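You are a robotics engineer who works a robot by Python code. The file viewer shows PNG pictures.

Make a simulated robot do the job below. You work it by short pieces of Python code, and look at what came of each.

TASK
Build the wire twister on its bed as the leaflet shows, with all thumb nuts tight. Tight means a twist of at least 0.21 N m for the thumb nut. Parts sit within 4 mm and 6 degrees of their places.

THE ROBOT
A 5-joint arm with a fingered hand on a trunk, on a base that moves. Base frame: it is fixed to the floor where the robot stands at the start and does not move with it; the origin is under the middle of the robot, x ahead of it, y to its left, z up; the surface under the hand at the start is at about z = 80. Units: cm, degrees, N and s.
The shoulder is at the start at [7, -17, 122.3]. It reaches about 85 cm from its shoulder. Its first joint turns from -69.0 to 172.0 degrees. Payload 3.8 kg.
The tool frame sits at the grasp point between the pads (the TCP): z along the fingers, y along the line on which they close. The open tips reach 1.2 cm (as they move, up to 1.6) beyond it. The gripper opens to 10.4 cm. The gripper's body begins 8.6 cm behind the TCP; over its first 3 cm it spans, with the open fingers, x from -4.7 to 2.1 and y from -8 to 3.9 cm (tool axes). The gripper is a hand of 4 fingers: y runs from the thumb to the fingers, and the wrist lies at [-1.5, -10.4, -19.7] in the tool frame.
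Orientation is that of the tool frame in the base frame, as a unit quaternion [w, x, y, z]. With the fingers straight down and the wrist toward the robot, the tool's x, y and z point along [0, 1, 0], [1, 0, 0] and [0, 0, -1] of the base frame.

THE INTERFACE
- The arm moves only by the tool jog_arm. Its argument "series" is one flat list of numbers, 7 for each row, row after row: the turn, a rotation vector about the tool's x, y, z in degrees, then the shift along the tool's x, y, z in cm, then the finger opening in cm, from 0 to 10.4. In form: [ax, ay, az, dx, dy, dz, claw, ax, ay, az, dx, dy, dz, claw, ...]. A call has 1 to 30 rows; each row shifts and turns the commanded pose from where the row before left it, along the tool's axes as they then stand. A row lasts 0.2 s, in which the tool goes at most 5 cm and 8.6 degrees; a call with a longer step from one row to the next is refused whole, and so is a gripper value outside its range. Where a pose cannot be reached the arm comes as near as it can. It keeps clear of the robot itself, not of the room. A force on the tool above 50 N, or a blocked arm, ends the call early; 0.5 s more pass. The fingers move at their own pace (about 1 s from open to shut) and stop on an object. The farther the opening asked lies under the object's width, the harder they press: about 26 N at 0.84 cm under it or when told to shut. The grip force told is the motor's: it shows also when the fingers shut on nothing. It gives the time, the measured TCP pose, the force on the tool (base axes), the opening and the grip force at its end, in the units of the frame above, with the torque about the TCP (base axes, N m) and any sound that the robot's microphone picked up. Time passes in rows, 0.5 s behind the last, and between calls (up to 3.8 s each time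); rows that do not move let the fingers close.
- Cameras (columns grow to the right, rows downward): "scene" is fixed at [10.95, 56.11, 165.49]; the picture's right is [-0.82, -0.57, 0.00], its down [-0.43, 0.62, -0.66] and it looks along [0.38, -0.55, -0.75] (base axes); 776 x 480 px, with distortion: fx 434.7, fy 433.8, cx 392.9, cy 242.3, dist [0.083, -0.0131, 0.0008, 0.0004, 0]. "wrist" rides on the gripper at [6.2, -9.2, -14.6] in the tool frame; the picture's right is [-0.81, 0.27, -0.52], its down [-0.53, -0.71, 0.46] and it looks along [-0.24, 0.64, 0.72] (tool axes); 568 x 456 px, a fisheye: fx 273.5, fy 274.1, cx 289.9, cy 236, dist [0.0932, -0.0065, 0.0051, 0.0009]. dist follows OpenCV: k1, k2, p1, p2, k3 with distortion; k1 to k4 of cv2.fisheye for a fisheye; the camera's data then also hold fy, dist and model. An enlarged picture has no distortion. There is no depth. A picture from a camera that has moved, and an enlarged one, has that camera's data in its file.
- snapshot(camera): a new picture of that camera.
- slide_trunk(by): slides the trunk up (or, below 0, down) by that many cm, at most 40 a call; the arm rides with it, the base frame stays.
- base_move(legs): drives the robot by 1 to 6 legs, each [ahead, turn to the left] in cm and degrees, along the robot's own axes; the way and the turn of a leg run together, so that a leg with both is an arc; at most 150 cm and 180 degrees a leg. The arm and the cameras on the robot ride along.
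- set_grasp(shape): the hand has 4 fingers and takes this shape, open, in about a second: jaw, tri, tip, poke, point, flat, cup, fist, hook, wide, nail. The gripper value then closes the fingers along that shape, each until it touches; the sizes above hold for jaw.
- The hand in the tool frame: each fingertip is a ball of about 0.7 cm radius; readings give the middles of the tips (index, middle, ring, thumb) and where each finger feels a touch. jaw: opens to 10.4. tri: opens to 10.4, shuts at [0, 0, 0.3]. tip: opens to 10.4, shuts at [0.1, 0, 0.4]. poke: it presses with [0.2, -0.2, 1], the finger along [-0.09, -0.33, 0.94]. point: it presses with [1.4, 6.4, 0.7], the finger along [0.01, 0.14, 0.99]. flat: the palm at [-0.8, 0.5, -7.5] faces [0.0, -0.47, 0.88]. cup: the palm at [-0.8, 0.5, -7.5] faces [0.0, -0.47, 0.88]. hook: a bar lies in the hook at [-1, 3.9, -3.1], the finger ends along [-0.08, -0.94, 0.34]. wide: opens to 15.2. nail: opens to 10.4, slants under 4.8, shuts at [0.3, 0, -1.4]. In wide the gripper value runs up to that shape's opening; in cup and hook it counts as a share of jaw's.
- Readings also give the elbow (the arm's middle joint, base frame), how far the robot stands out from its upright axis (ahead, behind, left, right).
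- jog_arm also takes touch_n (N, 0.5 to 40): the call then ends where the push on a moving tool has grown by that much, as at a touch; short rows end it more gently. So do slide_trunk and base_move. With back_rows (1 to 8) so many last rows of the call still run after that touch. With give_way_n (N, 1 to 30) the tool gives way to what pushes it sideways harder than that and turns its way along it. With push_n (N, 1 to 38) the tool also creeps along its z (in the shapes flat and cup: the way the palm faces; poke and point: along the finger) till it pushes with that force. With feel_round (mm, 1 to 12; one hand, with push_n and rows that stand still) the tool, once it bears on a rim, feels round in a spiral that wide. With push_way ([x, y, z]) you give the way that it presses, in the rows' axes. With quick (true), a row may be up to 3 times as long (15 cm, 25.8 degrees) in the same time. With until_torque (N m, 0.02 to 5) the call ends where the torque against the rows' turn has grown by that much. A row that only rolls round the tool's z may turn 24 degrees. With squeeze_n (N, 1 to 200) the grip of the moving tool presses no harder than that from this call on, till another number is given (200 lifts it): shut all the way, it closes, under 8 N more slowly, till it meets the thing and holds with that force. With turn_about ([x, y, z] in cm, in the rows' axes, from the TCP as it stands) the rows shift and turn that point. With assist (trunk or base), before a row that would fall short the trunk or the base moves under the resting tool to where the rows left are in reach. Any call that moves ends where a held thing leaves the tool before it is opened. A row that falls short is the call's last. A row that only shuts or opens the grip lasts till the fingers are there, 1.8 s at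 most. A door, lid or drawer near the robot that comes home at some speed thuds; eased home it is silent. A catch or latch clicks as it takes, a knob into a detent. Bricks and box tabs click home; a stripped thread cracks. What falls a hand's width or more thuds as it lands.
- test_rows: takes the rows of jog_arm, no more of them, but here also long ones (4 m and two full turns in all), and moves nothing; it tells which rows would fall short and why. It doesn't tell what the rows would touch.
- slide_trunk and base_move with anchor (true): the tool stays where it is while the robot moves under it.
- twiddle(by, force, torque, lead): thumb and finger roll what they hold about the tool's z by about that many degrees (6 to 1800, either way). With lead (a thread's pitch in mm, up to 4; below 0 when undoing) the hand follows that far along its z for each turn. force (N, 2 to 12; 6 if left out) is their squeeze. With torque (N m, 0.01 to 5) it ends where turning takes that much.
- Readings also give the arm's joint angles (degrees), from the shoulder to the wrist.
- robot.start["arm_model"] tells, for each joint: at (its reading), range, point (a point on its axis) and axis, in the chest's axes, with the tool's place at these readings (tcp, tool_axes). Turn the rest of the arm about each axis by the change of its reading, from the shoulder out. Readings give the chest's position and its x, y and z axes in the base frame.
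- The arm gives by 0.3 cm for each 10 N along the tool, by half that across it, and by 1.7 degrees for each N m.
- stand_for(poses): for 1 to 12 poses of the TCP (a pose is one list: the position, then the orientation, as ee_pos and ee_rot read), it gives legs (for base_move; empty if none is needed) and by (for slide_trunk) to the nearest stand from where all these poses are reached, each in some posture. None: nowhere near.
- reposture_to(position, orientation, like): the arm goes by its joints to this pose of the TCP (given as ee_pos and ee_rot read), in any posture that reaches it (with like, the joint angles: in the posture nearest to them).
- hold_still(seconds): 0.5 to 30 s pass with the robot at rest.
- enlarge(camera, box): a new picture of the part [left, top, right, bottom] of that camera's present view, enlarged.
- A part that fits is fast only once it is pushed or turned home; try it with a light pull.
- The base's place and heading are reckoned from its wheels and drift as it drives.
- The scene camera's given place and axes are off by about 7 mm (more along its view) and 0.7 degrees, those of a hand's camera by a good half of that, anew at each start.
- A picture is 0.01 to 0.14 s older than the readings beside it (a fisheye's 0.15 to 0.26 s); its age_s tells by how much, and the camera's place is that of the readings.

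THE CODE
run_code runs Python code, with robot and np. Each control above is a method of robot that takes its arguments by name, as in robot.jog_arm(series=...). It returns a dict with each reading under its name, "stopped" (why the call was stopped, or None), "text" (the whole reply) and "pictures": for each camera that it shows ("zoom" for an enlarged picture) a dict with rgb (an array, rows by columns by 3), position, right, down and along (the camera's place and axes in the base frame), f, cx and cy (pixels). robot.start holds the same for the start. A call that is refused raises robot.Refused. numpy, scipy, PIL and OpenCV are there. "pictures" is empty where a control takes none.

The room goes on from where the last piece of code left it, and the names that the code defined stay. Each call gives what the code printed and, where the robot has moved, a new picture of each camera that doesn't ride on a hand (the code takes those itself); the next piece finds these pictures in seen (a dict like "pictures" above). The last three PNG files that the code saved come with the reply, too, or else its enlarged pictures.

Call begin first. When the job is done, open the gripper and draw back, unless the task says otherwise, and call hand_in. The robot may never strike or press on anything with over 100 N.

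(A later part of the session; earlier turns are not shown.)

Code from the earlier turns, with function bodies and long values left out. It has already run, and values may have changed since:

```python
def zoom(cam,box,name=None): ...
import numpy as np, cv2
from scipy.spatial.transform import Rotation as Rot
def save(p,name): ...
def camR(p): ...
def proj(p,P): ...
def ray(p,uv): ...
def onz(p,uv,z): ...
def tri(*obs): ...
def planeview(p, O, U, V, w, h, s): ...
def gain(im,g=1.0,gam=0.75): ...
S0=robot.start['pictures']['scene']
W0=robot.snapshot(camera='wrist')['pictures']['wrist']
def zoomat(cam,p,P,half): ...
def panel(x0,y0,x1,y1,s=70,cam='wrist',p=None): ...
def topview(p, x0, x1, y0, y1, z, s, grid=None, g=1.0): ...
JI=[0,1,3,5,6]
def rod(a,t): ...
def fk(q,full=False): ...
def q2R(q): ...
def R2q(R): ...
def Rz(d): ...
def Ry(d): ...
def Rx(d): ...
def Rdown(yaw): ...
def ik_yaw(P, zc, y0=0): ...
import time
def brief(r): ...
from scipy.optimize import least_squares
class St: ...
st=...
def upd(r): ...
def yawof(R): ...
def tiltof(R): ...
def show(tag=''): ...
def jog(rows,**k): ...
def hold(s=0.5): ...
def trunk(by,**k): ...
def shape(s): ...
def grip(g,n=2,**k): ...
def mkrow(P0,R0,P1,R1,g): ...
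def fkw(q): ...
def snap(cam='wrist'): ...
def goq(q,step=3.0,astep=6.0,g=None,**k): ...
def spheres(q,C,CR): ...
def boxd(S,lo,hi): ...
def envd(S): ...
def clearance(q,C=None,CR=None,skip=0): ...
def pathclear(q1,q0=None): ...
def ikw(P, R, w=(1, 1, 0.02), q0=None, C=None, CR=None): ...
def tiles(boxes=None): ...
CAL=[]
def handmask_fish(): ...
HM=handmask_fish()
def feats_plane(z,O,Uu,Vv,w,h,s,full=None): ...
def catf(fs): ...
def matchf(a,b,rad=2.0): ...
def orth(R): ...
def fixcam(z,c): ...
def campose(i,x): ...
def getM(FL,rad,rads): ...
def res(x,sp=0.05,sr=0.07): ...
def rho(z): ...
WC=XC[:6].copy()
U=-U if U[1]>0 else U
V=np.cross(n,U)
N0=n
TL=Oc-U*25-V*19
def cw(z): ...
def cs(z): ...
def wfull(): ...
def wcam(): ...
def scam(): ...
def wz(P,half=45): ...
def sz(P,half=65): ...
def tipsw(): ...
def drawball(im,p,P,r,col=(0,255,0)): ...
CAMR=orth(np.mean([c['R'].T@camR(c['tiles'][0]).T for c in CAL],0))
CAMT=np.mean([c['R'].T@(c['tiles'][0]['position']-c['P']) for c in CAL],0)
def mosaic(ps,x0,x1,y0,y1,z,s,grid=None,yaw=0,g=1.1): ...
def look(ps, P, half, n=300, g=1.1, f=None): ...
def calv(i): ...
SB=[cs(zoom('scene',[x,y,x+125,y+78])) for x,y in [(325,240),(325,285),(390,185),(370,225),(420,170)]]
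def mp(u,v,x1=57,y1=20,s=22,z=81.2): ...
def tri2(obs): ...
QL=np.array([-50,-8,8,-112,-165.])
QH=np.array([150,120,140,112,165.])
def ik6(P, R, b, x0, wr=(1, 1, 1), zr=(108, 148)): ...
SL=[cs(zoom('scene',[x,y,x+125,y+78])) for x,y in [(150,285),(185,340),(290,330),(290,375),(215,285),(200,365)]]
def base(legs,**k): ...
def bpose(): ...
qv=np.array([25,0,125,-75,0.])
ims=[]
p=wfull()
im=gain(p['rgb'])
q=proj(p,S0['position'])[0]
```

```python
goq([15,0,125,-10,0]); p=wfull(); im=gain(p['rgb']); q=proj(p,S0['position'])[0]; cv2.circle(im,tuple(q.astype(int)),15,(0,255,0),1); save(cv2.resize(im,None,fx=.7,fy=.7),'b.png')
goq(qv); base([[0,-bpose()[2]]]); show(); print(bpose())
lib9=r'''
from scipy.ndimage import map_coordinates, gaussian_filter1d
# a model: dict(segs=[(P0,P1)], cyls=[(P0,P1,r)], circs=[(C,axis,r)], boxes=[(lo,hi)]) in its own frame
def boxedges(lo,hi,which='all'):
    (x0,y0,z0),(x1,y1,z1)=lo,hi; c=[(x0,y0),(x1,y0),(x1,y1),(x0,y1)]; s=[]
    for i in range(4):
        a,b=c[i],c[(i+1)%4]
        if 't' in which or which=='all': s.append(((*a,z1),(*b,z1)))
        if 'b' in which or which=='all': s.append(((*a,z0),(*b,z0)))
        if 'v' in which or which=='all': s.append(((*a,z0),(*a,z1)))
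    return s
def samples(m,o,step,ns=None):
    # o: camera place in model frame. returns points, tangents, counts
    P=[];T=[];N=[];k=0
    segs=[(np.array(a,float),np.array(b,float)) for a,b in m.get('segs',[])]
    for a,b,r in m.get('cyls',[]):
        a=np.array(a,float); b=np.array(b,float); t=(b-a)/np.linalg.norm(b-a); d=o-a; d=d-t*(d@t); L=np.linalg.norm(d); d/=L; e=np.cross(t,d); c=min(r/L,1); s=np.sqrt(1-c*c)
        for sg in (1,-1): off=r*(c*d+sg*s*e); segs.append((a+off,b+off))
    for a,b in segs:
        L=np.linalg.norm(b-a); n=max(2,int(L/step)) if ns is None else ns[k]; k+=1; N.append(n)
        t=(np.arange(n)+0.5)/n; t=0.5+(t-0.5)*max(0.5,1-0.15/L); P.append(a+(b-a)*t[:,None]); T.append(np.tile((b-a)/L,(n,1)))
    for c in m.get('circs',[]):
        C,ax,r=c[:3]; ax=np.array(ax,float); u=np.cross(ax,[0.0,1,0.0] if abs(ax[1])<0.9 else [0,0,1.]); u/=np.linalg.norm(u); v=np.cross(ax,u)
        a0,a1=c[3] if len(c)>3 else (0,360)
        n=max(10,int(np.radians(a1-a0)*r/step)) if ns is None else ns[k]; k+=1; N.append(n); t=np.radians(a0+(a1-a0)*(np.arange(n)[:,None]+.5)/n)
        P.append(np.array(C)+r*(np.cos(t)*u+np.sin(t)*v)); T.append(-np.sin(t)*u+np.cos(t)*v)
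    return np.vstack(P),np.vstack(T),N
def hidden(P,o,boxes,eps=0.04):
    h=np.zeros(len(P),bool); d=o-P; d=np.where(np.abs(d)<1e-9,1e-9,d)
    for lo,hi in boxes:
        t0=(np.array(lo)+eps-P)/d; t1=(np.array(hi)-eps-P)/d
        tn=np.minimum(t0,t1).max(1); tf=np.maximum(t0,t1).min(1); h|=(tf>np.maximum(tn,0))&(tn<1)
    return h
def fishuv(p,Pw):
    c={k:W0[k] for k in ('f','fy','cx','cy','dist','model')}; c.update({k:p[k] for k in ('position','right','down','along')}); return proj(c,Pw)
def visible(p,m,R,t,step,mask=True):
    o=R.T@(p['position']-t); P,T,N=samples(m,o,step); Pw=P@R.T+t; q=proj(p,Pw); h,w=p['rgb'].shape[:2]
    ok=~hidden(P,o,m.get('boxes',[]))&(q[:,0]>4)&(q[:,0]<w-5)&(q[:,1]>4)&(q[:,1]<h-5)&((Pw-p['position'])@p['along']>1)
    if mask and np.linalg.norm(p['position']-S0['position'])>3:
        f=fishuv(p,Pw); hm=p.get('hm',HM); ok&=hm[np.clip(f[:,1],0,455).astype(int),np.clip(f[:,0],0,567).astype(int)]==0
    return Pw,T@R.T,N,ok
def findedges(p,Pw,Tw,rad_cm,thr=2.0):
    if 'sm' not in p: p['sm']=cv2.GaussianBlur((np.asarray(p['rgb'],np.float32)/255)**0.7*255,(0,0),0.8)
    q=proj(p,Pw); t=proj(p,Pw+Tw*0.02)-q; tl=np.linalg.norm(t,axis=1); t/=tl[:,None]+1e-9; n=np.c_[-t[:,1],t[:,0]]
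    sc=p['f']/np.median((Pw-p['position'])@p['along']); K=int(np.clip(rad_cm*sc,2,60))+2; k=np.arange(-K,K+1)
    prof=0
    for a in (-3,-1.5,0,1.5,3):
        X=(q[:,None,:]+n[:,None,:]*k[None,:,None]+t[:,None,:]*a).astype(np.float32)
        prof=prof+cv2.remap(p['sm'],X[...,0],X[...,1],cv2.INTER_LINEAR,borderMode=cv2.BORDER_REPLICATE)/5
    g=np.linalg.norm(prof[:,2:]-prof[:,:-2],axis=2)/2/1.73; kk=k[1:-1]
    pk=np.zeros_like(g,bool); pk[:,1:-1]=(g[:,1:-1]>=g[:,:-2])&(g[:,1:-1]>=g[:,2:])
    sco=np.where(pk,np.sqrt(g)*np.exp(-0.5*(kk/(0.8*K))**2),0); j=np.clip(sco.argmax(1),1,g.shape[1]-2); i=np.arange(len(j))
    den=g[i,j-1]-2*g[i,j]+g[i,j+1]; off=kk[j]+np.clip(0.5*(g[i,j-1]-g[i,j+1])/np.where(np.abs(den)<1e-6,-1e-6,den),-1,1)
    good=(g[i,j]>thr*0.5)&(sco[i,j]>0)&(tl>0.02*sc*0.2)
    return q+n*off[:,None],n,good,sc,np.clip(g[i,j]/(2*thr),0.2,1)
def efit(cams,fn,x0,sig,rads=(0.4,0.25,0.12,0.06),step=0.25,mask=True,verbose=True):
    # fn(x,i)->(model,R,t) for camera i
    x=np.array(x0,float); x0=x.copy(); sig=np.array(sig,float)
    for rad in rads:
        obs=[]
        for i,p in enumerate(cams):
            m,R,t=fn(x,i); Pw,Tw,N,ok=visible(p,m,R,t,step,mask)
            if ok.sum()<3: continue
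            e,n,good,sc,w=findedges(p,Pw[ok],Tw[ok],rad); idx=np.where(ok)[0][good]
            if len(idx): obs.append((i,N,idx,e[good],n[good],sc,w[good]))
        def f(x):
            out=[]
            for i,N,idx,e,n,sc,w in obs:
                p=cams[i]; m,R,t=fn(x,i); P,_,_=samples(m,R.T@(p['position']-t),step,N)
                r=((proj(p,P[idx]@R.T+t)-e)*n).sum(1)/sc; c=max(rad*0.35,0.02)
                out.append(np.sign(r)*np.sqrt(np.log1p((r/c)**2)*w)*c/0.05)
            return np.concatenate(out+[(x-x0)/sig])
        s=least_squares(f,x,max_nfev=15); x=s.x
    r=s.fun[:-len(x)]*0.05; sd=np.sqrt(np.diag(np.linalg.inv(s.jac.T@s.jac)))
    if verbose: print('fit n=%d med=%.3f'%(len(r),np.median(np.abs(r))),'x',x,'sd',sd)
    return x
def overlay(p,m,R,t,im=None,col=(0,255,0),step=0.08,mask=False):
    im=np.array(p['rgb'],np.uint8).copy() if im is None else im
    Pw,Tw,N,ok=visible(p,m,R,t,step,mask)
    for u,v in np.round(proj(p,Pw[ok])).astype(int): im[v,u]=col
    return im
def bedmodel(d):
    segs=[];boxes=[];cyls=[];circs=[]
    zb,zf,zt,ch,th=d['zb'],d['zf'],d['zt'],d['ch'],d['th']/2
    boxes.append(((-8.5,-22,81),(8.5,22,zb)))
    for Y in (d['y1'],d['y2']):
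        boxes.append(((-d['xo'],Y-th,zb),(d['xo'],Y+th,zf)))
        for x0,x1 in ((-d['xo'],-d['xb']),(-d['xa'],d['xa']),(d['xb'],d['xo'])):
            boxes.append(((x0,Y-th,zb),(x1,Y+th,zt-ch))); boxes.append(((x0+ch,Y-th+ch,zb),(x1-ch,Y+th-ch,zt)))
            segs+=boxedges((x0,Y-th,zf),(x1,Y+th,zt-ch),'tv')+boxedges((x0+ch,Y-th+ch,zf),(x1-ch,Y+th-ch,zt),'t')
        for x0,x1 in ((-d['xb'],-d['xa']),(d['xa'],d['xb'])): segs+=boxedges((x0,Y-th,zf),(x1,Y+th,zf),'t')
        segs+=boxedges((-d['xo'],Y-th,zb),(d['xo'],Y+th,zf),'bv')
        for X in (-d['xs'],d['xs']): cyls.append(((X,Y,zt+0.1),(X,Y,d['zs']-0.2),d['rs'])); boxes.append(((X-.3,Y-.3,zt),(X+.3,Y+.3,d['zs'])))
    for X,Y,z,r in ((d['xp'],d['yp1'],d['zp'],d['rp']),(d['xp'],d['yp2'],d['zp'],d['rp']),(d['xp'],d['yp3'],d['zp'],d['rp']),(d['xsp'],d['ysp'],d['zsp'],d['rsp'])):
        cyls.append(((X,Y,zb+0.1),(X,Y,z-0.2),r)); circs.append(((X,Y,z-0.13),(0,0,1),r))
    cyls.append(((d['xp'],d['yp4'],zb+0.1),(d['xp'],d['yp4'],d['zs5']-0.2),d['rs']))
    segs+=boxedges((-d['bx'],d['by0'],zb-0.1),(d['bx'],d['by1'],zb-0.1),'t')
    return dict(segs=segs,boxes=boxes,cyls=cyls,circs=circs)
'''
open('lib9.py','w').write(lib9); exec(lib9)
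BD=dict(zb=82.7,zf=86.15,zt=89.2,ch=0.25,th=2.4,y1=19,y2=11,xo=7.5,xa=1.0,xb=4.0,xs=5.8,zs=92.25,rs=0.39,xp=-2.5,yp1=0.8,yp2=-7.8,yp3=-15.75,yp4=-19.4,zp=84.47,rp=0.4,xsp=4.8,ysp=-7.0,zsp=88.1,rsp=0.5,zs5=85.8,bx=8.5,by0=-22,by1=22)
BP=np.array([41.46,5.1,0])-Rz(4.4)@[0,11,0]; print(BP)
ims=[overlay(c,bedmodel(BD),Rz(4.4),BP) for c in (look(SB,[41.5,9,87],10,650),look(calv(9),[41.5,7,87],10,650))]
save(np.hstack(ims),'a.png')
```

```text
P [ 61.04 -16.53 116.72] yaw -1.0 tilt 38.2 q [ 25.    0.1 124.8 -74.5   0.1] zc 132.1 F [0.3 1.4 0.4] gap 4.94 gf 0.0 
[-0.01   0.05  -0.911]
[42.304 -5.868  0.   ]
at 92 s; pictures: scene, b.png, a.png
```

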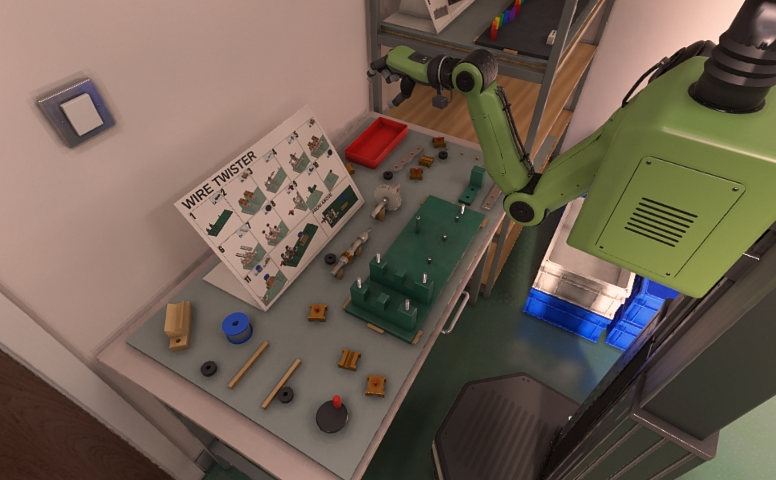

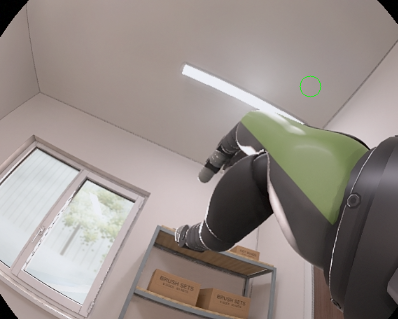

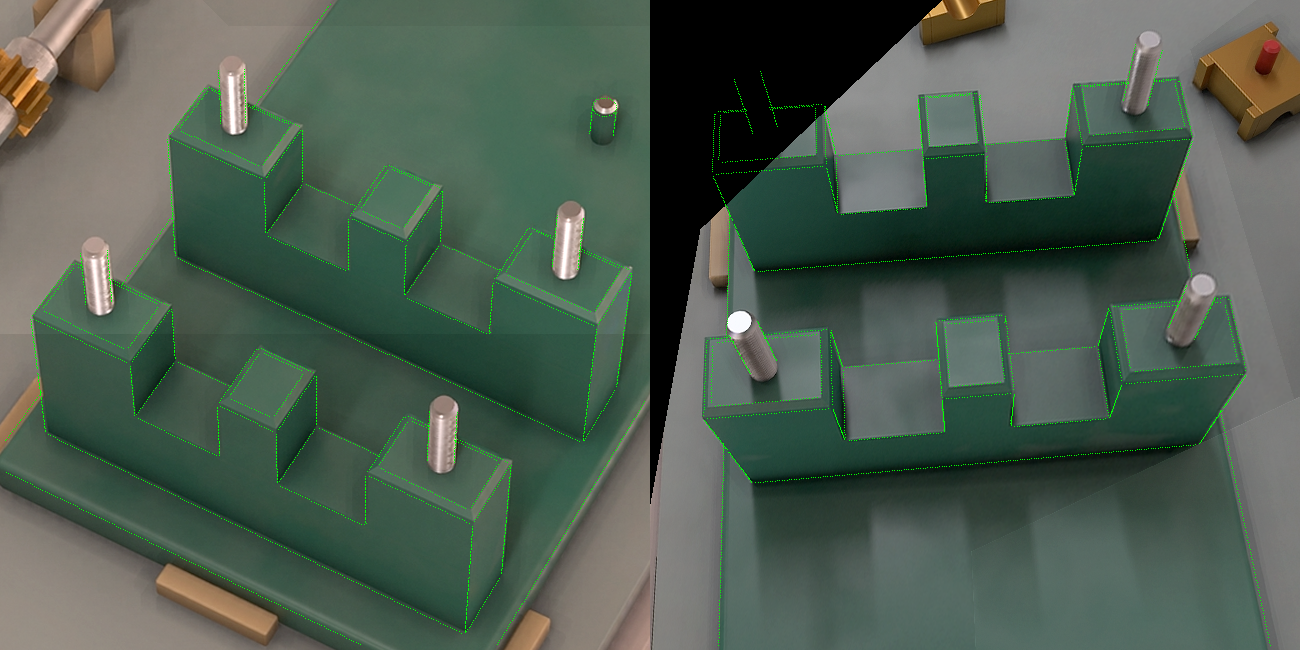

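```python
views=[2,3,7,9,12,8,0]
cams=[];vid=[]
for k,i in enumerate(views):
    for z in calv(i)[:-1]:
        Pw,Tw,N,ok=visible(z,bedmodel(BD),Rz(4.4),BP,0.4)
        if ok.sum()>25: cams.append(z); vid.append(k)
for z in SB: cams.append(z); vid.append(len(views))
print(len(cams),vid)
pk=['zb','zf','zt','ch','th','xo','xa','xb','xs','rs','xp','yp1','yp2','yp3','yp4','zp','rp','xsp','ysp','zsp','rsp','bx','by0','by1','y1']
npk=len(pk); _c={}
def fn(x,i):
    key=x[3:3+npk].tobytes()
    if key not in _c:
        _c.clear(); d=dict(BD); d.update(zip(pk,x[3:3+npk])); _c[key]=bedmodel(d)
    k=3+npk+6*vid[i]; dR=Rot.from_rotvec(np.radians(x[k+3:k+6])).as_matrix(); o=cams[i]['position']
    return _c[key],dR@Rz(x[2]),dR@(np.array([x[0],x[1],0])-o)+o+x[k:k+3]
x0=np.r_[BP[:2],4.4,[BD[k] for k in pk],np.zeros(6*(len(views)+1))]
sig=np.r_[1,1,1,[0.15]*npk,np.tile([0.01]*3+[0.015]*3,len(views)),[0.03]*3+[0.02]*3]
t0=time.time()
x=efit(cams,fn,x0,sig,rads=(0.15,0.07),step=0.4,verbose=False); print(time.time()-t0)
print(x[:3],{k:round(v,2) for k,v in zip(pk,x[3:])}); print(x[3+npk:].reshape(-1,6))
XB=x.copy()
```

```text
27 [0, 0, 0, 0, 0, 1, 1, 1, 2, 2, 2, 2, 3, 3, 3, 4, 5, 5, 5, 6, 6, 6, 7, 7, 7, 7, 7]
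232.67244696617126
[42.299 -5.892  4.391] {'zb': np.float64(82.72), 'zf': np.float64(86.14), 'zt': np.float64(89.23), 'ch': np.float64(0.2), 'th': np.float64(2.39), 'xo': np.float64(7.49), 'xa': np.float64(0.96), 'xb': np.float64(4.03), 'xs': np.float64(5.79), 'rs': np.float64(0.4), 'xp': np.float64(-2.5), 'yp1': np.float64(0.81), 'yp2': np.float64(-7.76), 'yp3': np.float64(-15.75), 'yp4': np.float64(-19.47), 'zp': np.float64(84.54), 'rp': np.float64(0.38), 'xsp': np.float64(4.79), 'ysp': np.float64(-6.96), 'zsp': np.float64(88.22), 'rsp': np.float64(0.49), 'bx': np.float64(8.5), 'by0': np.float64(-22.0), 'by1': np.float64(22.0), 'y1': np.float64(18.98)}
[[ 0.031 -0.009 -0.022 -0.029 -0.021 -0.024]
 [-0.004  0.005 -0.001  0.005  0.003  0.001]
 [-0.018 -0.002 -0.004 -0.005  0.017 -0.003]
 [-0.017  0.018  0.028  0.036  0.018  0.011]
 [ 0.009 -0.014  0.001 -0.012 -0.008 -0.01 ]
 [ 0.01   0.001 -0.003 -0.004 -0.009  0.007]
 [-0.011  0.001  0.002  0.005  0.011  0.014]
 [ 0.008  0.005 -0.001 -0.025  0.014  0.007]]
at 92 s; pictures: none, as the robot has not moved
```

```python
BD.update({k:float(v) for k,v in zip(pk,XB[3:])}); BD.update(th=2.4,xo=7.5,xa=0.965,xb=4.035,xs=5.8,y1=19.0)
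BP=np.array([42.3,-5.90,0]); BYAW=4.39; BR_=Rz(BYAW); BM=bedmodel(BD)
def bed(X,Y,Z=0): return BP+BR_@np.array([X,Y,Z],float)
def tobed(P): return (np.asarray(P)-BP)@BR_
ZT=81.22
lib10=r'''
if not hasattr(st,'DR'): st.DR=np.eye(3); st.Dt=np.zeros(3)
def upd(r):
    st.r=r; st.P=st.DR@np.array(r['ee_pos'])+st.Dt; st.R=st.DR@q2R(r['ee_rot']); st.q=np.array([r['joint angles'][i] for i in JI])
    st.C=st.DR@np.array(r['chest position'])+st.Dt; st.CR=st.DR@np.array(r['chest axes']).T; st.F=np.array(r.get('mean force',r['wrist_force'])); st.T=np.array(r['torque'])
    st.tips=np.array(r['fingertips']); st.gap=r['finger_gap']; st.b=np.array(r['robot x, y, heading'])
    return r
def movecam(z,R,t):
    z=dict(z); z['position']=R@z['position']+t
    for k in ('right','down','along'): z[k]=R@z[k]
    return z
def cw(z): return movecam(fixcam(z,WC),st.DR,st.Dt)
def calv(i): return [fixcam(z,WC) for z in CAL[i]['tiles']+[CAL[i]['full']]]
def wcam():
    p={k:W0[k] for k in ('f','fy','cx','cy','dist','model')}
    Rc=st.R@CAMR; p['position']=st.P+st.R@CAMT; p['right'],p['down'],p['along']=Rc.T; return fixcam(p,WC)
def rfit(cams,m,R0,t0,sig,rads=(0.4,0.25,0.12,0.06),step=0.2,mask=True,piv=None,verbose=True,extra=None):
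    # rigid fit. x = shift (world) and rotvec (deg, world) about piv; extra = more occluding boxes
    x=np.zeros(6); sig=np.array(sig,float); piv=t0 if piv is None else piv
    def pose(x):
        dR=Rot.from_rotvec(np.radians(x[3:])).as_matrix(); return dR@R0,dR@(t0-piv)+piv+x[:3]
    for rad in rads:
        obs=[]; R,t=pose(x); tot=0
        for p in cams:
            Pw,Tw,N,ok=visible(p,m,R,t,step,mask)
            if extra is not None:
                for bx,Rb,tb in extra: ok&=~hidden((Pw-tb)@Rb,Rb.T@(p['position']-tb),bx,eps=-0.03)
            if ok.sum()<3: continue
            e,n,good,sc,w=findedges(p,Pw[ok],Tw[ok],rad); tot+=ok.sum()
            if good.any(): obs.append((p,(Pw[ok][good]-t)@R,e[good],n[good],sc,w[good]))
        def f(x):
            R,t=pose(x); out=[]
            for p,P,e,n,sc,w in obs:
                r=((proj(p,P@R.T+t)-e)*n).sum(1)/sc; c=max(rad*0.35,0.02)
                out.append(np.sign(r)*np.sqrt(np.log1p((r/c)**2)*w)*c/0.05)
            return np.concatenate(out+[x/sig])
        s=least_squares(f,x,max_nfev=20); x=s.x
    r=s.fun[:-6]*0.05; R,t=pose(x); st.fitq=(len(r),tot,float(np.median(np.abs(r))) if len(r) else 9, float((np.abs(r)<0.014).sum()/max(tot,1)))
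    if verbose: print('fit n=%d/%d med=%.3f in=%.2f'%st.fitq,'dx',x)
    return R,t
def applyD(Rf,tf,R0,t0):
    # the thing at (R0,t0) was seen at (Rf,tf): correct the drift
    dR=R0@Rf.T; dt=t0-dR@tf; st.DR=dR@st.DR; st.Dt=dR@st.Dt+dt; upd(st.r); return dR,dt
def bearing(d,cap=False):
    # frame: y along the groove, z up, origin at the middle of the bottom
    L,W,E,e,H,r=d['L']/2,d['W']/2,d['E']/2,d['e'],d['H'],d['r']
    out=[(-E,-L),(E,-L),(E,-L+e),(W,-L+e),(W,L-e),(E,L-e),(E,L),(-E,L),(-E,L-e),(-W,L-e),(-W,-L+e),(-E,-L+e)]
    segs=[]; zg=0 if cap else H; circs=[]
    for i in range(12):
        a,b=out[i],out[(i+1)%12]; segs.append(((*a,0),(*a,H)))
        for z in (0,H):
            if z==zg and i in (0,6): segs+=[((-E,a[1],z),(-r,a[1],z)),((r,a[1],z),(E,a[1],z))]
            else: segs.append(((*a,z),(*b,z)))
    for s in (-1,1): segs.append(((s*r,-L,zg),(s*r,L,zg)))
    boxes=[((-W,-L,0),(-r,L,H)),((r,-L,0),(W,L,H)),((-W,-L,r if cap else 0),(W,L,H if cap else H-r))]
    for s in (-1,1):
        for y0,y1 in ((-L,-L+e),(L-e,L)): boxes.append(((min(s*r,s*E),y0,0),(max(s*r,s*E),y1,H)))
    m=dict(segs=segs,boxes=boxes)
    if cap: m['cyls']=[((0,0,H+0.05),(0,0,H+d['hp']-0.2),d['rp'])]; boxes.append(((-.2,-.2,H),(.2,.2,H+d['hp'])))
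    return m
'''
open('lib10.py','w').write(lib10); exec(lib10)
def covering(ps,P,margin=60):
    out=[p for p in ps if p.get('model')!='fisheye' and (np.asarray(P)-p['position'])@p['along']>1 and (lambda q,h,w:-margin<q[0]<w+margin and -margin<q[1]<h+margin)(proj(p,P)[0],*p['rgb'].shape[:2])]
    return out
BE=dict(L=3.6,W=3.0,E=3.8,e=0.55,H=1.5,r=0.62,hp=1.2,rp=0.3)
P0=np.array([61.5,-40.4,ZT]); cams=sum([covering(calv(i),P0) for i in (3,4,5,6)],[])
ks=['L','W','E','e','H','r']
def fn(x,i):
    d=dict(BE); d.update(zip(ks,x[4:])); return bearing(d),Rz(x[3]),x[:3]
x=efit(cams,fn,np.r_[P0,96,[BE[k] for k in ks]],[1,1,0.2,10]+[0.2]*6,rads=(0.4,0.3,0.2,0.1,0.06),step=0.15)
m,R,t=fn(x,0)
save(np.hstack([overlay(look(calv(i),P0+[0,0,.7],3.5,380),m,R,t) for i in (3,4,6)]+[overlay(look(sz(P0),P0+[0,0,.7],3.5,380),m,R,t)]),'a.png')
```

```text
fit n=764 med=0.011 x [ 61.513 -40.493  80.933  99.233   3.629   3.028   3.812   0.537   1.573   0.71 ] sd [0.013 0.011 0.024 0.132 0.012 0.012 0.013 0.009 0.015 0.008]
at 92 s; pictures: a.png
```

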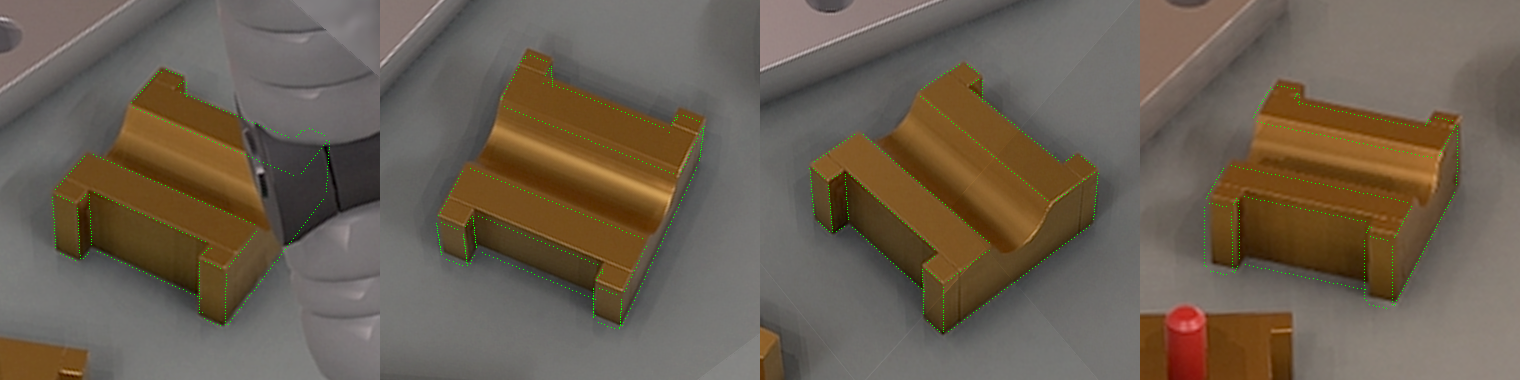

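```python
BE.update(L=3.6,W=3.0,E=3.8,e=0.53,H=1.55,r=0.7); LBM=bearing(BE); CPM=bearing(BE,True); ZT=81.12
lib11=r'''
def Rt(yaw,lean=0,pitch=0):
    # lean>0: the hand leans toward tool +x (about the closing axis); pitch>0: fingers point forward (wrist goes back)
    return Rdown(yaw)@Ry(-lean)@Rx(-pitch)
def rectd(p,lo,hi):
    d=np.maximum(np.maximum(np.array(lo)-p,p-np.array(hi)),0); return np.linalg.norm(d)
def basegap(b):
    p=tobed([b[0],b[1],0])[:2]+BP[:2]
    g=[rectd(p,(31.5,-52),(92,56))-23, np.hypot(b[0]-33.5,b[1]-45)-37.5, np.hypot(b[0]-41,b[1]+52)-37.5, rectd(np.array(b[:2]),(-40,-140),(28,-63))-34, b[0]+85, 125-b[1], 56-b[0]]
    return np.array(g)
def colgap(b):
    c=np.array([[-27,13,0],[-27,-13,0],[-8,13,0],[-8,-13,0]])@Rz(b[2]).T+[b[0],b[1],0]
    return min(rectd(tobed(p)[:2]+BP[:2],(27,-52),(92,56)) for p in c)
def findstand(T,b0,x0=None,zr=(110,146),wb=0.01,verbose=True):
    n=len(T); x0=np.array([10,25,95,-85,50,130.]) if x0 is None else np.array(x0,float)
    lo=np.r_[-200,-200,-200,np.tile(np.r_[QL+[3,3,12,5,5],zr[0]],n)]; hi=np.r_[200,200,200,np.tile(np.r_[QH-5,zr[1]],n)]
    def f(x):
        b=x[:3]; Rb=Rz(b[2]); out=[np.minimum(basegap(b),0)*2,(b-np.array(b0))*wb]
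        for i,(P,R) in enumerate(T):
            y=x[3+6*i:9+6*i]; p,Rr=fk(y[:5])
            out+=[Rb@p+[b[0],b[1],y[5]]-P,np.degrees(Rot.from_matrix(Rb@Rr@R.T).as_rotvec()),[(y[5]-130)*0.01,(y[3]+80)*0.003,(y[2]-85)*0.003]]
        return np.concatenate(out)
    s=least_squares(f,np.clip(np.r_[b0,np.tile(x0,n)],lo+.1,hi-.1),bounds=(lo,hi),max_nfev=100); b=s.x[:3]; Y=s.x[3:].reshape(-1,6)
    e=s.fun[10:].reshape(n,9)[:,:6]
    if verbose:
        print('stand',b,'gap %.1f'%basegap(b).min())
        for y,ee in zip(Y,e): print('  ',y.round(0),'err %.2f'%np.linalg.norm(ee))
    return b,Y
def wrap(a): return (a+180)%360-180
def simlegs(b,legs,ds=6):
    b=np.array(b,float); out=[b.copy()]
    for a,t in legs:
        n=max(1,int(max(abs(a)/ds,abs(t)/8))+1)
        for i in range(n):
            h=np.radians(b[2]+t/n/2); b=b+[a/n*np.cos(h),a/n*np.sin(h),t/n]; out.append(b.copy())
    return out
def planbase(goal,b=None,verbose=True):
    b=bpose() if b is None else b; best=None; S0_=spheres(st.q,np.array([0,0,st.C[2]]),np.eye(3)); c=[]
    g0=min(0,basegap(b).min(),basegap(goal).min())-0.3
    for s in (0,-8,-16,-28):
        for d in (0,8,16,28):
            A=b[:2]+s*np.array([np.cos(np.radians(b[2])),np.sin(np.radians(b[2]))]); M=np.array(goal[:2])-d*np.array([np.cos(np.radians(goal[2])),np.sin(np.radians(goal[2]))])
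            L=np.linalg.norm(M-A); h=np.degrees(np.arctan2(*(M-A)[::-1]))
            for sg in (1,-1):
                hh=h if sg>0 else h+180; t1=wrap(hh-b[2]) if L>0.3 else 0; t2=wrap(goal[2]-b[2]-t1)
                legs=[l for l in ([s,0],[0,t1],[sg*L,0],[0,t2],[d,0]) if abs(l[0])>0.3 or abs(l[1])>0.3]
                c.append((abs(s)+d+L+0.6*(abs(t1)+abs(t2))+5*len(legs),legs))
    for cost,legs in sorted(c,key=lambda v:v[0]):
        ok=True; ms=99
        for p in simlegs(b,legs):
            if basegap(p).min()<g0 or colgap(p)<5: ok=False; break
            S=S0_.copy(); S[:,:3]=S[:,:3]@Rz(p[2]).T+[p[0],p[1],0]; ms=min(ms,min(v.min() for v in envd(S).values()))
            if ms<5: ok=False; break
        if ok:
            if verbose: print('legs',np.round(legs,1).tolist(),'clear %.0f'%ms)
            return legs
    raise RuntimeError('no base path')
def envd(S):
    B=S.copy(); B[:,:3]=(S[:,:3]-BP)@BR_
    d={}
    d['table']=boxd(B,[-11.5,-52,60],[50,56,81.2])
    d['ped']=boxd(B,[-7.5,9,80],[7.5,21,92.5])
    d['wall']=WALLX-B[:,0]-B[:,3]
    d['shelf']=boxd(B,[-8,-170,0],[55,-54,220])
    L=S.copy(); rel=S[:,:3]-LEAF0
    L[:,0]=rel@N0; L[:,1]=rel@U; L[:,2]=rel@V
    d['leaf']=boxd(L,[0,0,0],[0.5,LEAFW,LEAFH])
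    return d
'''
open('lib11.py','w').write(lib11); exec(lib11)
im=planeview(cw(CAL[9]['full']),TL,U,V,50,38,16); im2=planeview(cw(CAL[8]['full']),TL,U,V,50,38,16)
save(gain(np.hstack([im,im2])),'a.png')
P1=np.array([40.4,25.7,ZT]); z=sz(P1); R,t=rfit([z],LBM,Rz(19),P1,[1,1,0.001,0.001,0.001,10],mask=False); print(t,yawof(R)-180)
L1=(R,t); save(overlay(look(z,t+[0,0,.7],3.5,300),LBM,R,t),'b.png')
```

```text
fit n=178/181 med=0.010 in=0.66 dx [ 0.286 -0.253 -0.    -0.     0.     0.119]
[40.686 25.447 81.12 ] -70.88086591103554
at 92 s; pictures: a.png, b.png
```

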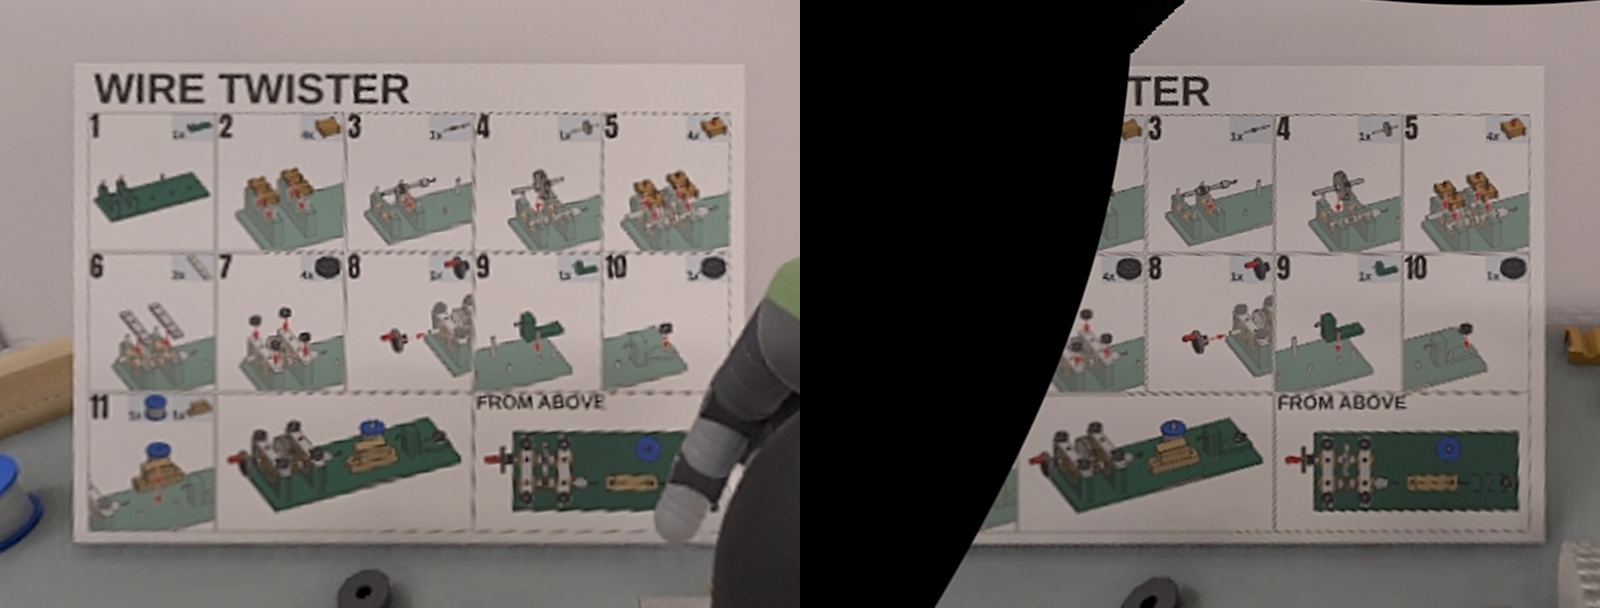

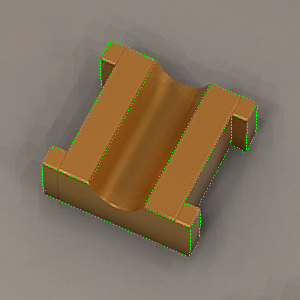

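```python
LEAF0=TL+U*4.6+V*4; LEAFW,LEAFH=42,30; WALLX=48.5
print(LEAF0,LEAF0+U*42,LEAF0+U*42+V*30)
YB=BYAW-90
T=[(np.array([40.69,25.45,82.3]),Rt(-70.9))]+[(bed(X,Y,87.3),Rt(YB)) for X in (2.5,-2.5) for Y in (19,11)]
b,Y=findstand(T,[-3,58,0])
T2=[T[0],T[1]]
b2,Y2=findstand(T2,[-3,58,0])
T3=[(bed(-2.5,Y,87.3),Rt(YB,8)) for Y in (19,11)]
b3,Y3=findstand(T3,[-3,58,0])
planbase(b)
```

```text
[ 78.623  27.636 107.62 ] [ 81.516 -14.264 107.62 ] [ 66.482 -15.302  81.68 ]
stand [-4.92  69.196 -2.157] gap 7.9
   [  12.   34.  108. -105.   66.  119.] err 0.01
   [ 22.  38.  76. -90.  71. 127.] err 0.00
   [ 32.  40.  50. -72.  65. 130.] err 0.00
   [ 12.  37.  71. -77.  78. 137.] err 0.00
   [ 25.  38.  42. -58.  70. 139.] err 0.00
stand [-5.107 68.067  2.137] gap 7.5
   [  3.  35. 103. -95.  74. 125.] err 0.00
   [ 16.  38.  67. -79.  78. 135.] err 0.00
stand [-4.071 62.452 -0.02 ] gap 3.9
   [  10.   38.   93. -105.   75.  129.] err 0.00
   [ 15.  39.  67. -83.  72. 136.] err 0.00
legs [[0.0, -78.6], [-70.6, 0.0], [0.0, 77.3], [8.0, 0.0]] clear 6
at 92 s; pictures: none, as the robot has not moved
```

```python
lib12=r'''
def drive(goal,fine=True):
    legs=planbase(goal)
    for l in legs[:1] if False else []: pass
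    r=base(legs)
    if r['stopped']: show('BASE STOP'); return r
    if fine:
        b=bpose(); t=wrap(goal[2]-b[2]); a=(np.array(goal[:2])-b[:2])@[np.cos(np.radians(goal[2])),np.sin(np.radians(goal[2]))]
        l=[v for v in ([0,t],[a,0]) if abs(v[0])>1.0 or abs(v[1])>1.0]
        if l: r=base(l)
    print('base at',bpose(),'goal',np.array(goal)); return r
def solve6(P,R,x0=None,zr=(108,148.2),wr=(1,1,1)):
    C=st.C.copy(); CR=st.CR
    def f(x):
        p,Rr=fk(x[:5]); return np.r_[(CR@p+[C[0],C[1],x[5]]-P)*3,np.degrees(Rot.from_matrix(CR@Rr@R.T).as_rotvec())*np.array(wr),(x[5]-zref)*0.02]
    x0=np.r_[st.q,C[2]+P[2]-st.P[2]] if x0 is None else np.array(x0,float); zref=x0[5]
    lo=np.r_[QL,zr[0]]; hi=np.r_[QH,zr[1]]
    s=least_squares(f,np.clip(x0,lo+.01,hi-.01),bounds=(lo,hi),max_nfev=80); e=s.fun[:6]/np.r_[3,3,3,wr]
    return s.x,e
def pathclear6(x0,x1,n=10):
    out=[]
    for t in np.linspace(0,1,n):
        x=x0+(x1-x0)*t; out.append(clearance(x[:5],np.r_[st.C[:2],x[5]]))
    m=min(out); return (round(float(m[0]),1),m[1],m[2])
def go6(x,minclear=1.5,force=False):
    # arm and trunk, never lower on the way than the ends: trunk up first, or trunk down last
    x=np.array(x,float); x0=np.r_[st.q,st.C[2]]; dz=x[5]-x0[5]
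    zt=max(x0[5],x[5]); 
    for extra in (0,3,6,10,15):
        z=min(zt+extra,148.3); c=pathclear6(np.r_[x0[:5],z],np.r_[x[:5],z])
        if c[0]>=minclear: break
    if c[0]<minclear and not force: raise RuntimeError('path not clear %s'%(c,))
    if force: z=zt
    if z-x0[5]>0.15: trunk(z-x0[5])
    r=goq(x[:5])
    if r['stopped'] or 'short' in r['text']: show('!!')
    if r['stopped']: raise RuntimeError('stopped')
    if abs(x[5]-st.C[2])>0.15: r=trunk(x[5]-st.C[2])
    if r['stopped']: show('!!'); raise RuntimeError('stopped')
def goto(P,R,x0=None,tol=1.5,**k):
    x,e=solve6(np.array(P,float),R,x0)
    if np.linalg.norm(e[:3])>0.1 or np.linalg.norm(e[3:])>tol: raise RuntimeError('no ik %s %s'%(x,e))
    go6(x,**k); return e
def nudge(d,dR=None,w=(1,1,0.3),**k):
    # small shift (world) by the arm alone, orientation as near as may be
    p,R=fkw(st.q); R1=R if dR is None else dR@R
    q,e=ikw(p+np.array(d,float),R1,w=w); return goq(q,**k)
def perr(P,R): return st.P-P,np.degrees(Rot.from_matrix(st.R@R.T).as_rotvec())
'''
open('lib12.py','w').write(lib12); exec(lib12)
QT=np.array([20,5,125,-100,5.]); print(fkw(QT)[0])
goq(QT); trunk(8); show()
drive([-5,67,0]); show()
```

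```text
[ 52.95  -19.564 104.799]
 P [ 52.84 -19.55 112.74] yaw -5.8 tilt 8.4 q [  19.9    4.9  125.1 -100.     4.9] zc 140.3 F [ 0.9  0.8 -0.3] gap 4.94 gf 0.1 
legs [[0.0, -78.2], [-68.2, 0.0], [0.0, 79.0], [8.0, 0.0]] clear 9
base at [-5.51  65.23   0.057] goal [-5 67  0]
 P [ 47.61  46.68 112.98] yaw -4.9 tilt 8.6 q [  20.     4.8  125.2 -100.1    4.9] zc 140.2 F [-0.3  0.2  0. ] gap 4.94 gf 0.0
at 108 s; pictures: scene
```

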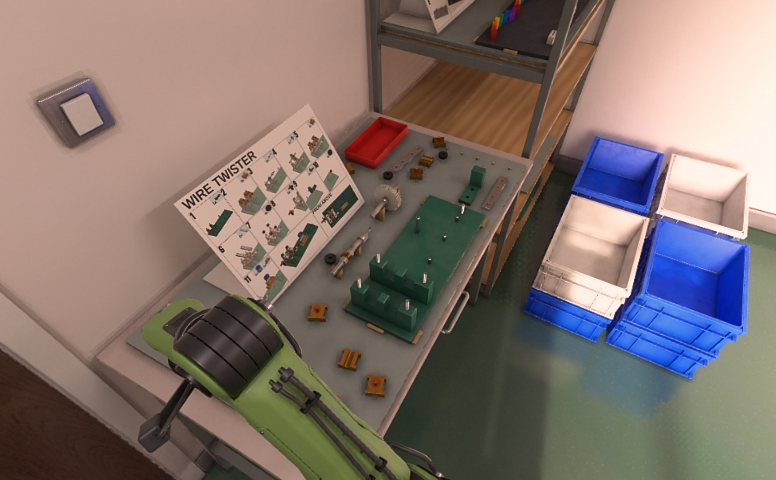

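```python
SR=[cs(zoom('scene',[x,y,x+125,y+78])) for x,y in [(325,110),(325,165),(400,120),(420,160),(305,215)]]
x,e=solve6(bed(2.5,19,87.3),Rt(YB),x0=[16,38,67,-79,78,135]); print(x,e); XS=x.copy()
xh=x.copy(); xh[5]+=11
go6(xh); hold(); show()
def locviews(pts,half=60): return [wz(p,half) for p in pts]
f=wfull(); 
save(overlay(dict(f,rgb=gain(f['rgb'])),BM,BR_,BP,step=0.3),'a.png')
```

```text
[ 19.136  37.966  83.097 -95.855  74.814 126.838] [-0.001 -0.001  0.     0.008 -0.004  0.003]
 P [43.37 13.19 98.17] yaw -85.6 tilt 0.3 q [ 19.1  37.9  82.6 -95.4  74.7] zc 138.2 F [0.1 0.1 0.2] gap 4.94 gf 0.0
at 113 s; pictures: scene, a.png
```

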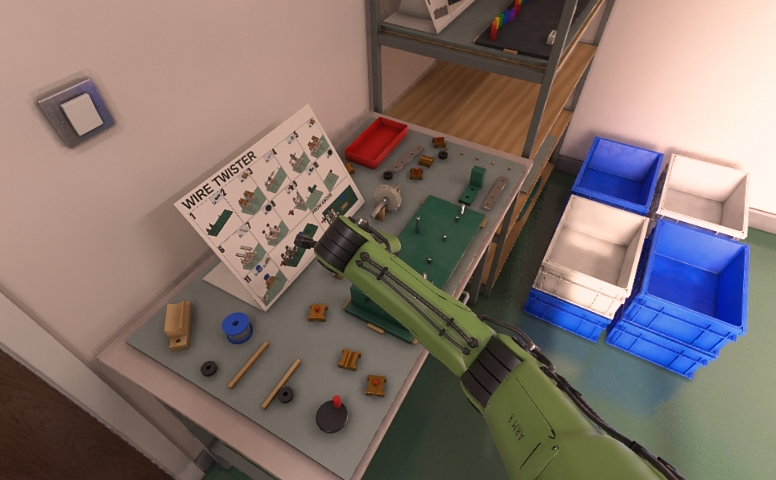

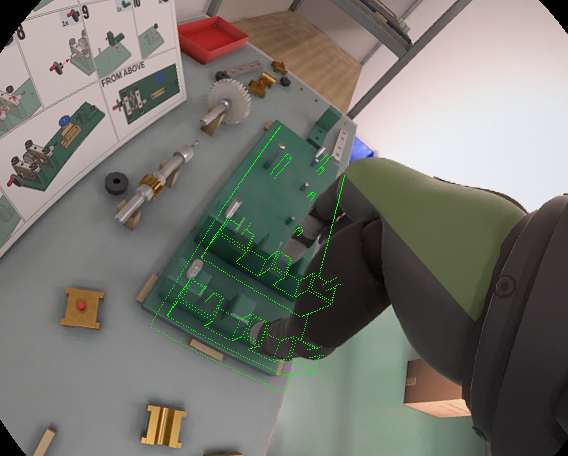

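```python
lib13=r'''
def coarse(p,m,R0,t0,rng_=3.5,ds=0.25,yaws=np.arange(-4,4.1,1.0),piv=None,step=0.6,blur=1.2,mask=True):
    piv=t0 if piv is None else piv
    a=cv2.GaussianBlur((np.asarray(p['rgb'],np.float32)/255)**0.7*255,(0,0),blur)
    gx=cv2.Sobel(a,cv2.CV_32F,1,0)/8; gy=cv2.Sobel(a,cv2.CV_32F,0,1)/8
    k=(gx*gx+gy*gy).argmax(2)[...,None]; gx=np.take_along_axis(gx,k,2)[...,0]; gy=np.take_along_axis(gy,k,2)[...,0]
    mag=np.hypot(gx,gy)+1e-6; w=np.minimum(mag/2.0,1)
    c2=w*(gx*gx-gy*gy)/mag**2; s2=w*2*gx*gy/mag**2
    if mask and p.get('model')=='fisheye': c2[HM>0]=0; s2[HM>0]=0
    Pw,Tw,N,ok=visible(p,m,R0,t0,step,mask); Pw=Pw[ok]; Tw=Tw[ok]; h,wd=mag.shape
    g=np.arange(-rng_,rng_+1e-6,ds); D=np.array([[x,y,0] for x in g for y in g]); res=[]
    for yw in yaws:
        Rr=Rz(yw); P=(Pw-piv)@Rr.T+piv; q=proj(p,P); t=proj(p,P+Tw@Rr.T*0.02)-q; t/=np.linalg.norm(t,axis=1)[:,None]+1e-9
        nc=t[:,1]**2-t[:,0]**2; ns=-2*t[:,0]*t[:,1]
        Q=np.round(proj(p,(P[None]+D[:,None]).reshape(-1,3))).astype(int); u=np.clip(Q[:,0],0,wd-1).reshape(len(D),-1); v=np.clip(Q[:,1],0,h-1).reshape(len(D),-1)
        sc=(c2[v,u]*nc+s2[v,u]*ns).mean(1); j=sc.argmax(); res.append((sc[j],yw,D[j]))
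    sc,yw,d=max(res,key=lambda r:r[0]); st.csc=sc
    return Rz(yw)@R0,Rz(yw)@(t0-piv)+piv+d,(round(float(sc),2),float(yw),d[:2])
def bedviews(half=62,nmax=3):
    c=dict(wcam(),rgb=np.zeros((456,568,3))); Pw,Tw,N,ok=visible(c,BM,BR_,BP,0.4); q=proj(c,Pw[ok]); P=Pw[ok]
    k=np.hypot(q[:,0]-290,q[:,1]-236)<250; q=q[k]; P=P[k]; out=[]; wt=1/np.linalg.norm(P-c['position'],axis=1)
    for i in range(nmax):
        if len(q)<25: break
        M=np.abs(q[:,None]-q[None]).max(2)<half*0.95; j=(M@wt).argmax(); out.append(wz(P[j],half)); q=q[~M[j]]; P=P[~M[j]]; wt=wt[~M[j]]
    return out
def localise(big=True,pic=None,extra=None,nmax=3):
    piv=np.r_[st.P[:2],86]
    f=wfull()
    if big:
        R,t,info=coarse(f,BM,BR_,BP,piv=piv); print('coarse',info,end=' ')
        R,t=rfit([f],BM,R,t,[1,1,0.003,0.003,0.003,2],rads=(0.35,0.2),step=0.3,piv=piv,verbose=False,extra=extra)
        dR,dt=applyD(R,t,BR_,BP); f=movecam(f,dR,dt)
    zs=bedviews(nmax=nmax)
    R,t=rfit(zs,BM,BR_,BP,[1,1,0.01,0.004,0.004,1],rads=(0.25,0.12,0.06),piv=piv,extra=extra)
    # keep the correction upright: shift and yaw only
    yw=np.degrees(np.arctan2(R[1,0],R[0,0])); c=(piv-t)@R; R2=Rz(yw); t2=piv-R2@c
    dR,dt=applyD(R2,t2,BR_,BP); f=movecam(f,dR,dt); zs=[movecam(z,dR,dt) for z in zs]
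    if pic: save(overlay(dict(f,rgb=gain(f['rgb'])),BM,BR_,BP,step=0.3),pic)
    st.f=f; st.zs=zs; print('base',bpose(),'Dz %.2f'%st.Dt[2])
'''
open('lib13.py','w').write(lib13); exec(lib13)
t0=time.time(); localise(); print(time.time()-t0); show()
save(overlay(look(st.zs+[st.f],bed(0,12,87),11,640),BM,BR_,BP),'a.png')
```

```text
coarse (0.7, -1.0, array([ 2.25, -1.  ])) fit n=1615/1671 med=0.009 in=0.66 dx [-0.085 -0.026 -0.015  0.002  0.    -0.05 ]
base [-7.443 65.996  0.542] Dz 0.02
6.69936203956604
 P [41.451 14.323 98.186] yaw -85.2 tilt 0.3 q [ 19.1  37.9  82.6 -95.4  74.7] zc 138.2 F [0.1 0.1 0.2] gap 4.94 gf 0.0
at 113 s; pictures: a.png
```

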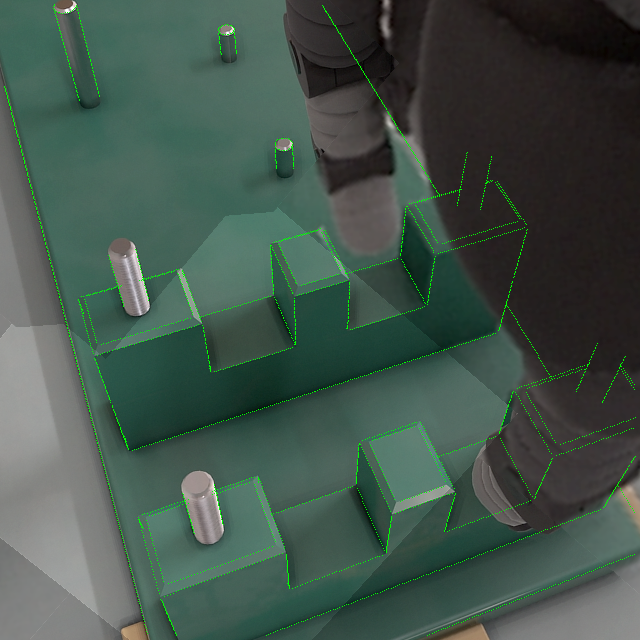

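```python
def wrow(d,g=None): return np.r_[0,0,0,st.R.T@np.array(d,float),st.g if g is None else g]
def t_(tag,fn):
    P,R,z=st.P.copy(),st.R.copy(),st.C[2]; t=st.r['time_s']; r=fn(); d,a=perr(P,R); print(tag,'dP',d,'dR',a,'dz %.2f'%(st.C[2]-z),'dt %.1f'%(r['time_s']-t),'short' in r['text'],r['stopped'])
t_('up3',lambda:jog([wrow([0,0,1])]*3))
t_('dn3',lambda:jog([wrow([0,0,-1])]*3))
t_('x1',lambda:jog([wrow([0.5,0,0])]*2))
t_('y1',lambda:jog([wrow([0,0.5,0])]*2))
t_('x-.1',lambda:jog([wrow([-0.1,0,0])]))
t_('x-.1',lambda:jog([wrow([-0.1,0,0])]))
t_('y-.1',lambda:jog([wrow([0,-0.1,0])]))
t_('y-.1',lambda:jog([wrow([0,-0.1,0])]))
t_('tr-1',lambda:trunk(-1))
t_('tr-.2',lambda:trunk(-.2))
t_('tr-1t',lambda:trunk(-1,touch_n=3))
t_('tr+2',lambda:trunk(2))
t_('zero',lambda:jog([wrow([0,0,0])]))
t_('zero',lambda:jog([wrow([0,0,0])]))
t_('anch',lambda:trunk(-3,anchor=True))
print(st.r['text'])
```

```text
up3 dP [0.329 0.143 3.06 ] dR [-0.708  0.426  0.002] dz -0.00 dt 1.2 False None
dn3 dP [-0.189 -0.092 -3.05 ] dR [ 0.714 -0.54   0.113] dz -0.00 dt 1.1 False None
x1 dP [ 0.781 -0.073  0.14 ] dR [ 0.583 -0.202  0.114] dz 0.00 dt 0.9 False None
y1 dP [ 0.04 -0.05 -0.05] dR [0. 0. 0.] dz -0.00 dt 0.3 True None
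x-.1 dP [-0.12  -0.041 -0.04 ] dR [0. 0. 0.] dz 0.00 dt 0.6 False None
x-.1 dP [-0.08   0.009  0.08 ] dR [ 0.     0.001 -0.115] dz 0.00 dt 0.7 False None
y-.1 dP [ 0.029  0.1   -0.05 ] dR [-0.229 -0.011 -0.   ] dz -0.00 dt 1.0 False None
y-.1 dP [-0.059 -0.14   0.1  ] dR [0. 0. 0.] dz 0.00 dt 0.4 False None
tr-1 dP [ 0.041 -0.09  -1.04 ] dR [-0.12   0.109  0.   ] dz -1.09 dt 0.8 False None
tr-.2 dP [ 0.1    0.011 -0.21 ] dR [0. 0. 0.] dz 0.01 dt 0.6 False None
tr-1t dP [-0.001  0.06  -1.05 ] dR [ 0.005 -0.115  0.114] dz -1.15 dt 1.2 False None
tr+2 dP [-0.16  -0.051  1.98 ] dR [-0.006  0.114  0.   ] dz 1.73 dt 1.0 False None
zero dP [-0.03  0.04  0.05] dR [0. 0. 0.] dz 0.03 dt 0.3 False None
zero dP [ 0.02 -0.03 -0.02] dR [0. 0. 0.] dz 0.00 dt 0.3 False None
anch dP [ 0.119  0.091 -0.11 ] dR [-0.24   0.218 -0.114] dz -1.19 dt 1.0 False None
time_s: 124.8
ee_pos: [44.19, 13.07, 97.96]
ee_rot: [-0.001, 0.999, 0.039, -0.002]
wrist_force: [0.4, 0.2, -0.3]
torque: [-0.02, -0.01, -0.02]
finger_gap: 4.94
grip_force: 0.1
shape: tip
fingertips: [[0.02, 3.24, 0.33], [-0.96, -0.46, -4.68], [-2.56, -0.66, -5.54], [0.06, -3.29, 0.28]]
joint angles: [21.1, 38.2, 0.0, 82.8, 0.0, -97.1, 73.5]
elbow: [14.14, 27.3, 112.45]
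out of reach, approached as far as the arm can: row 1
trunk travel left (down, up): [-81.5, 12.5]
robot x, y, heading: [-4.92, 65.29, 0.0]
stands out: [56.4, 27.2, 30.9, 57.6]
chest position: [-5.29, 65.33, 136.49]
chest axes: [[1.0, 0.0011, 0.0001], [-0.0011, 1.0, 0.0001], [-0.0001, -0.0001, 1.0]]
at 125 s; pictures: scene
```

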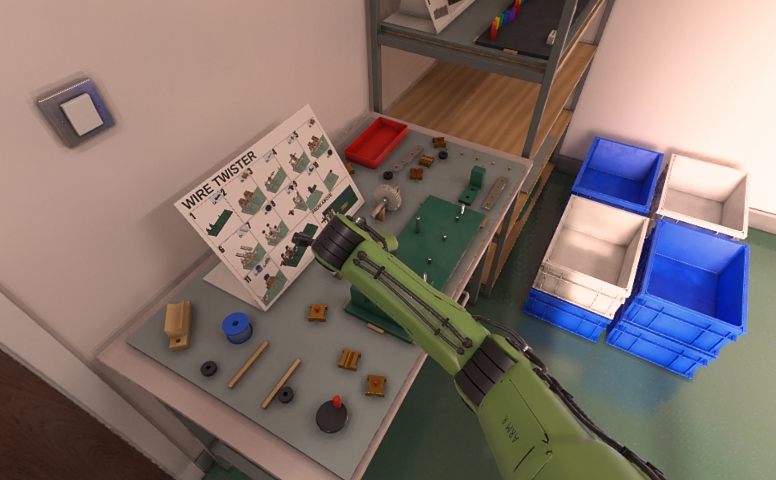

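```python
lib14=r'''
def partyaw(R): return np.degrees(np.arctan2(R[1,1],R[0,1]))
def measure(m,R0,t0,half=45,pic=None,sig=(1,1,0.02,0.001,0.001,10),rads=(0.4,0.25,0.12,0.06),h=3.5,mask=True,co=False):
    z=wz(t0+[0,0,0.7],half)
    if co:
        R0,t0,info=coarse(z,m,R0,t0,rng_=1.0,ds=0.1,yaws=np.arange(-8,8.1,2),step=0.25,blur=2,mask=mask); print(info,end=' ')
    R,t=rfit([z],m,R0,t0,sig,rads=rads,step=0.12,mask=mask); print('part',t,'yaw %.1f'%partyaw(R))
    st.im=overlay(look(z,t+[0,0,.7],h,400),m,R,t)
    if pic: save(st.im,pic)
    return R,t
def settle(P,R,n=3,tol=0.06,**k):
    for i in range(n):
        d=np.array(P)-st.P
        if np.linalg.norm(d)<tol: break
        nudge(d,R@st.R.T,**k)
'''
open('lib14.py','w').write(lib14); exec(lib14)
shape('tri'); grip(5.4)
R,t=L1; yw=partyaw(R)-180
goto(t+[0,0,7],Rt(yw),x0=[3,35,103,-95,74,131]); hold(); show()
L1=measure(LBM,R,t,pic='a.png')
print(st.tips)
```

```text
Traceback (most recent call last):
  File "code32", line 21, in <module>
    goto(t+[0,0,7],Rt(yw),x0=[3,35,103,-95,74,131]); hold(); show()
    ~~~~^^^^^^^^^^^^^^^^^^^^^^^^^^^^^^^^^^^^^^^^^^^
RuntimeError: no ik [  16.865   33.844  109.638 -112.      65.347  120.689] [-0.075 -0.135  0.     0.91  -0.38   0.439]
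at 128 s; pictures: scene
```

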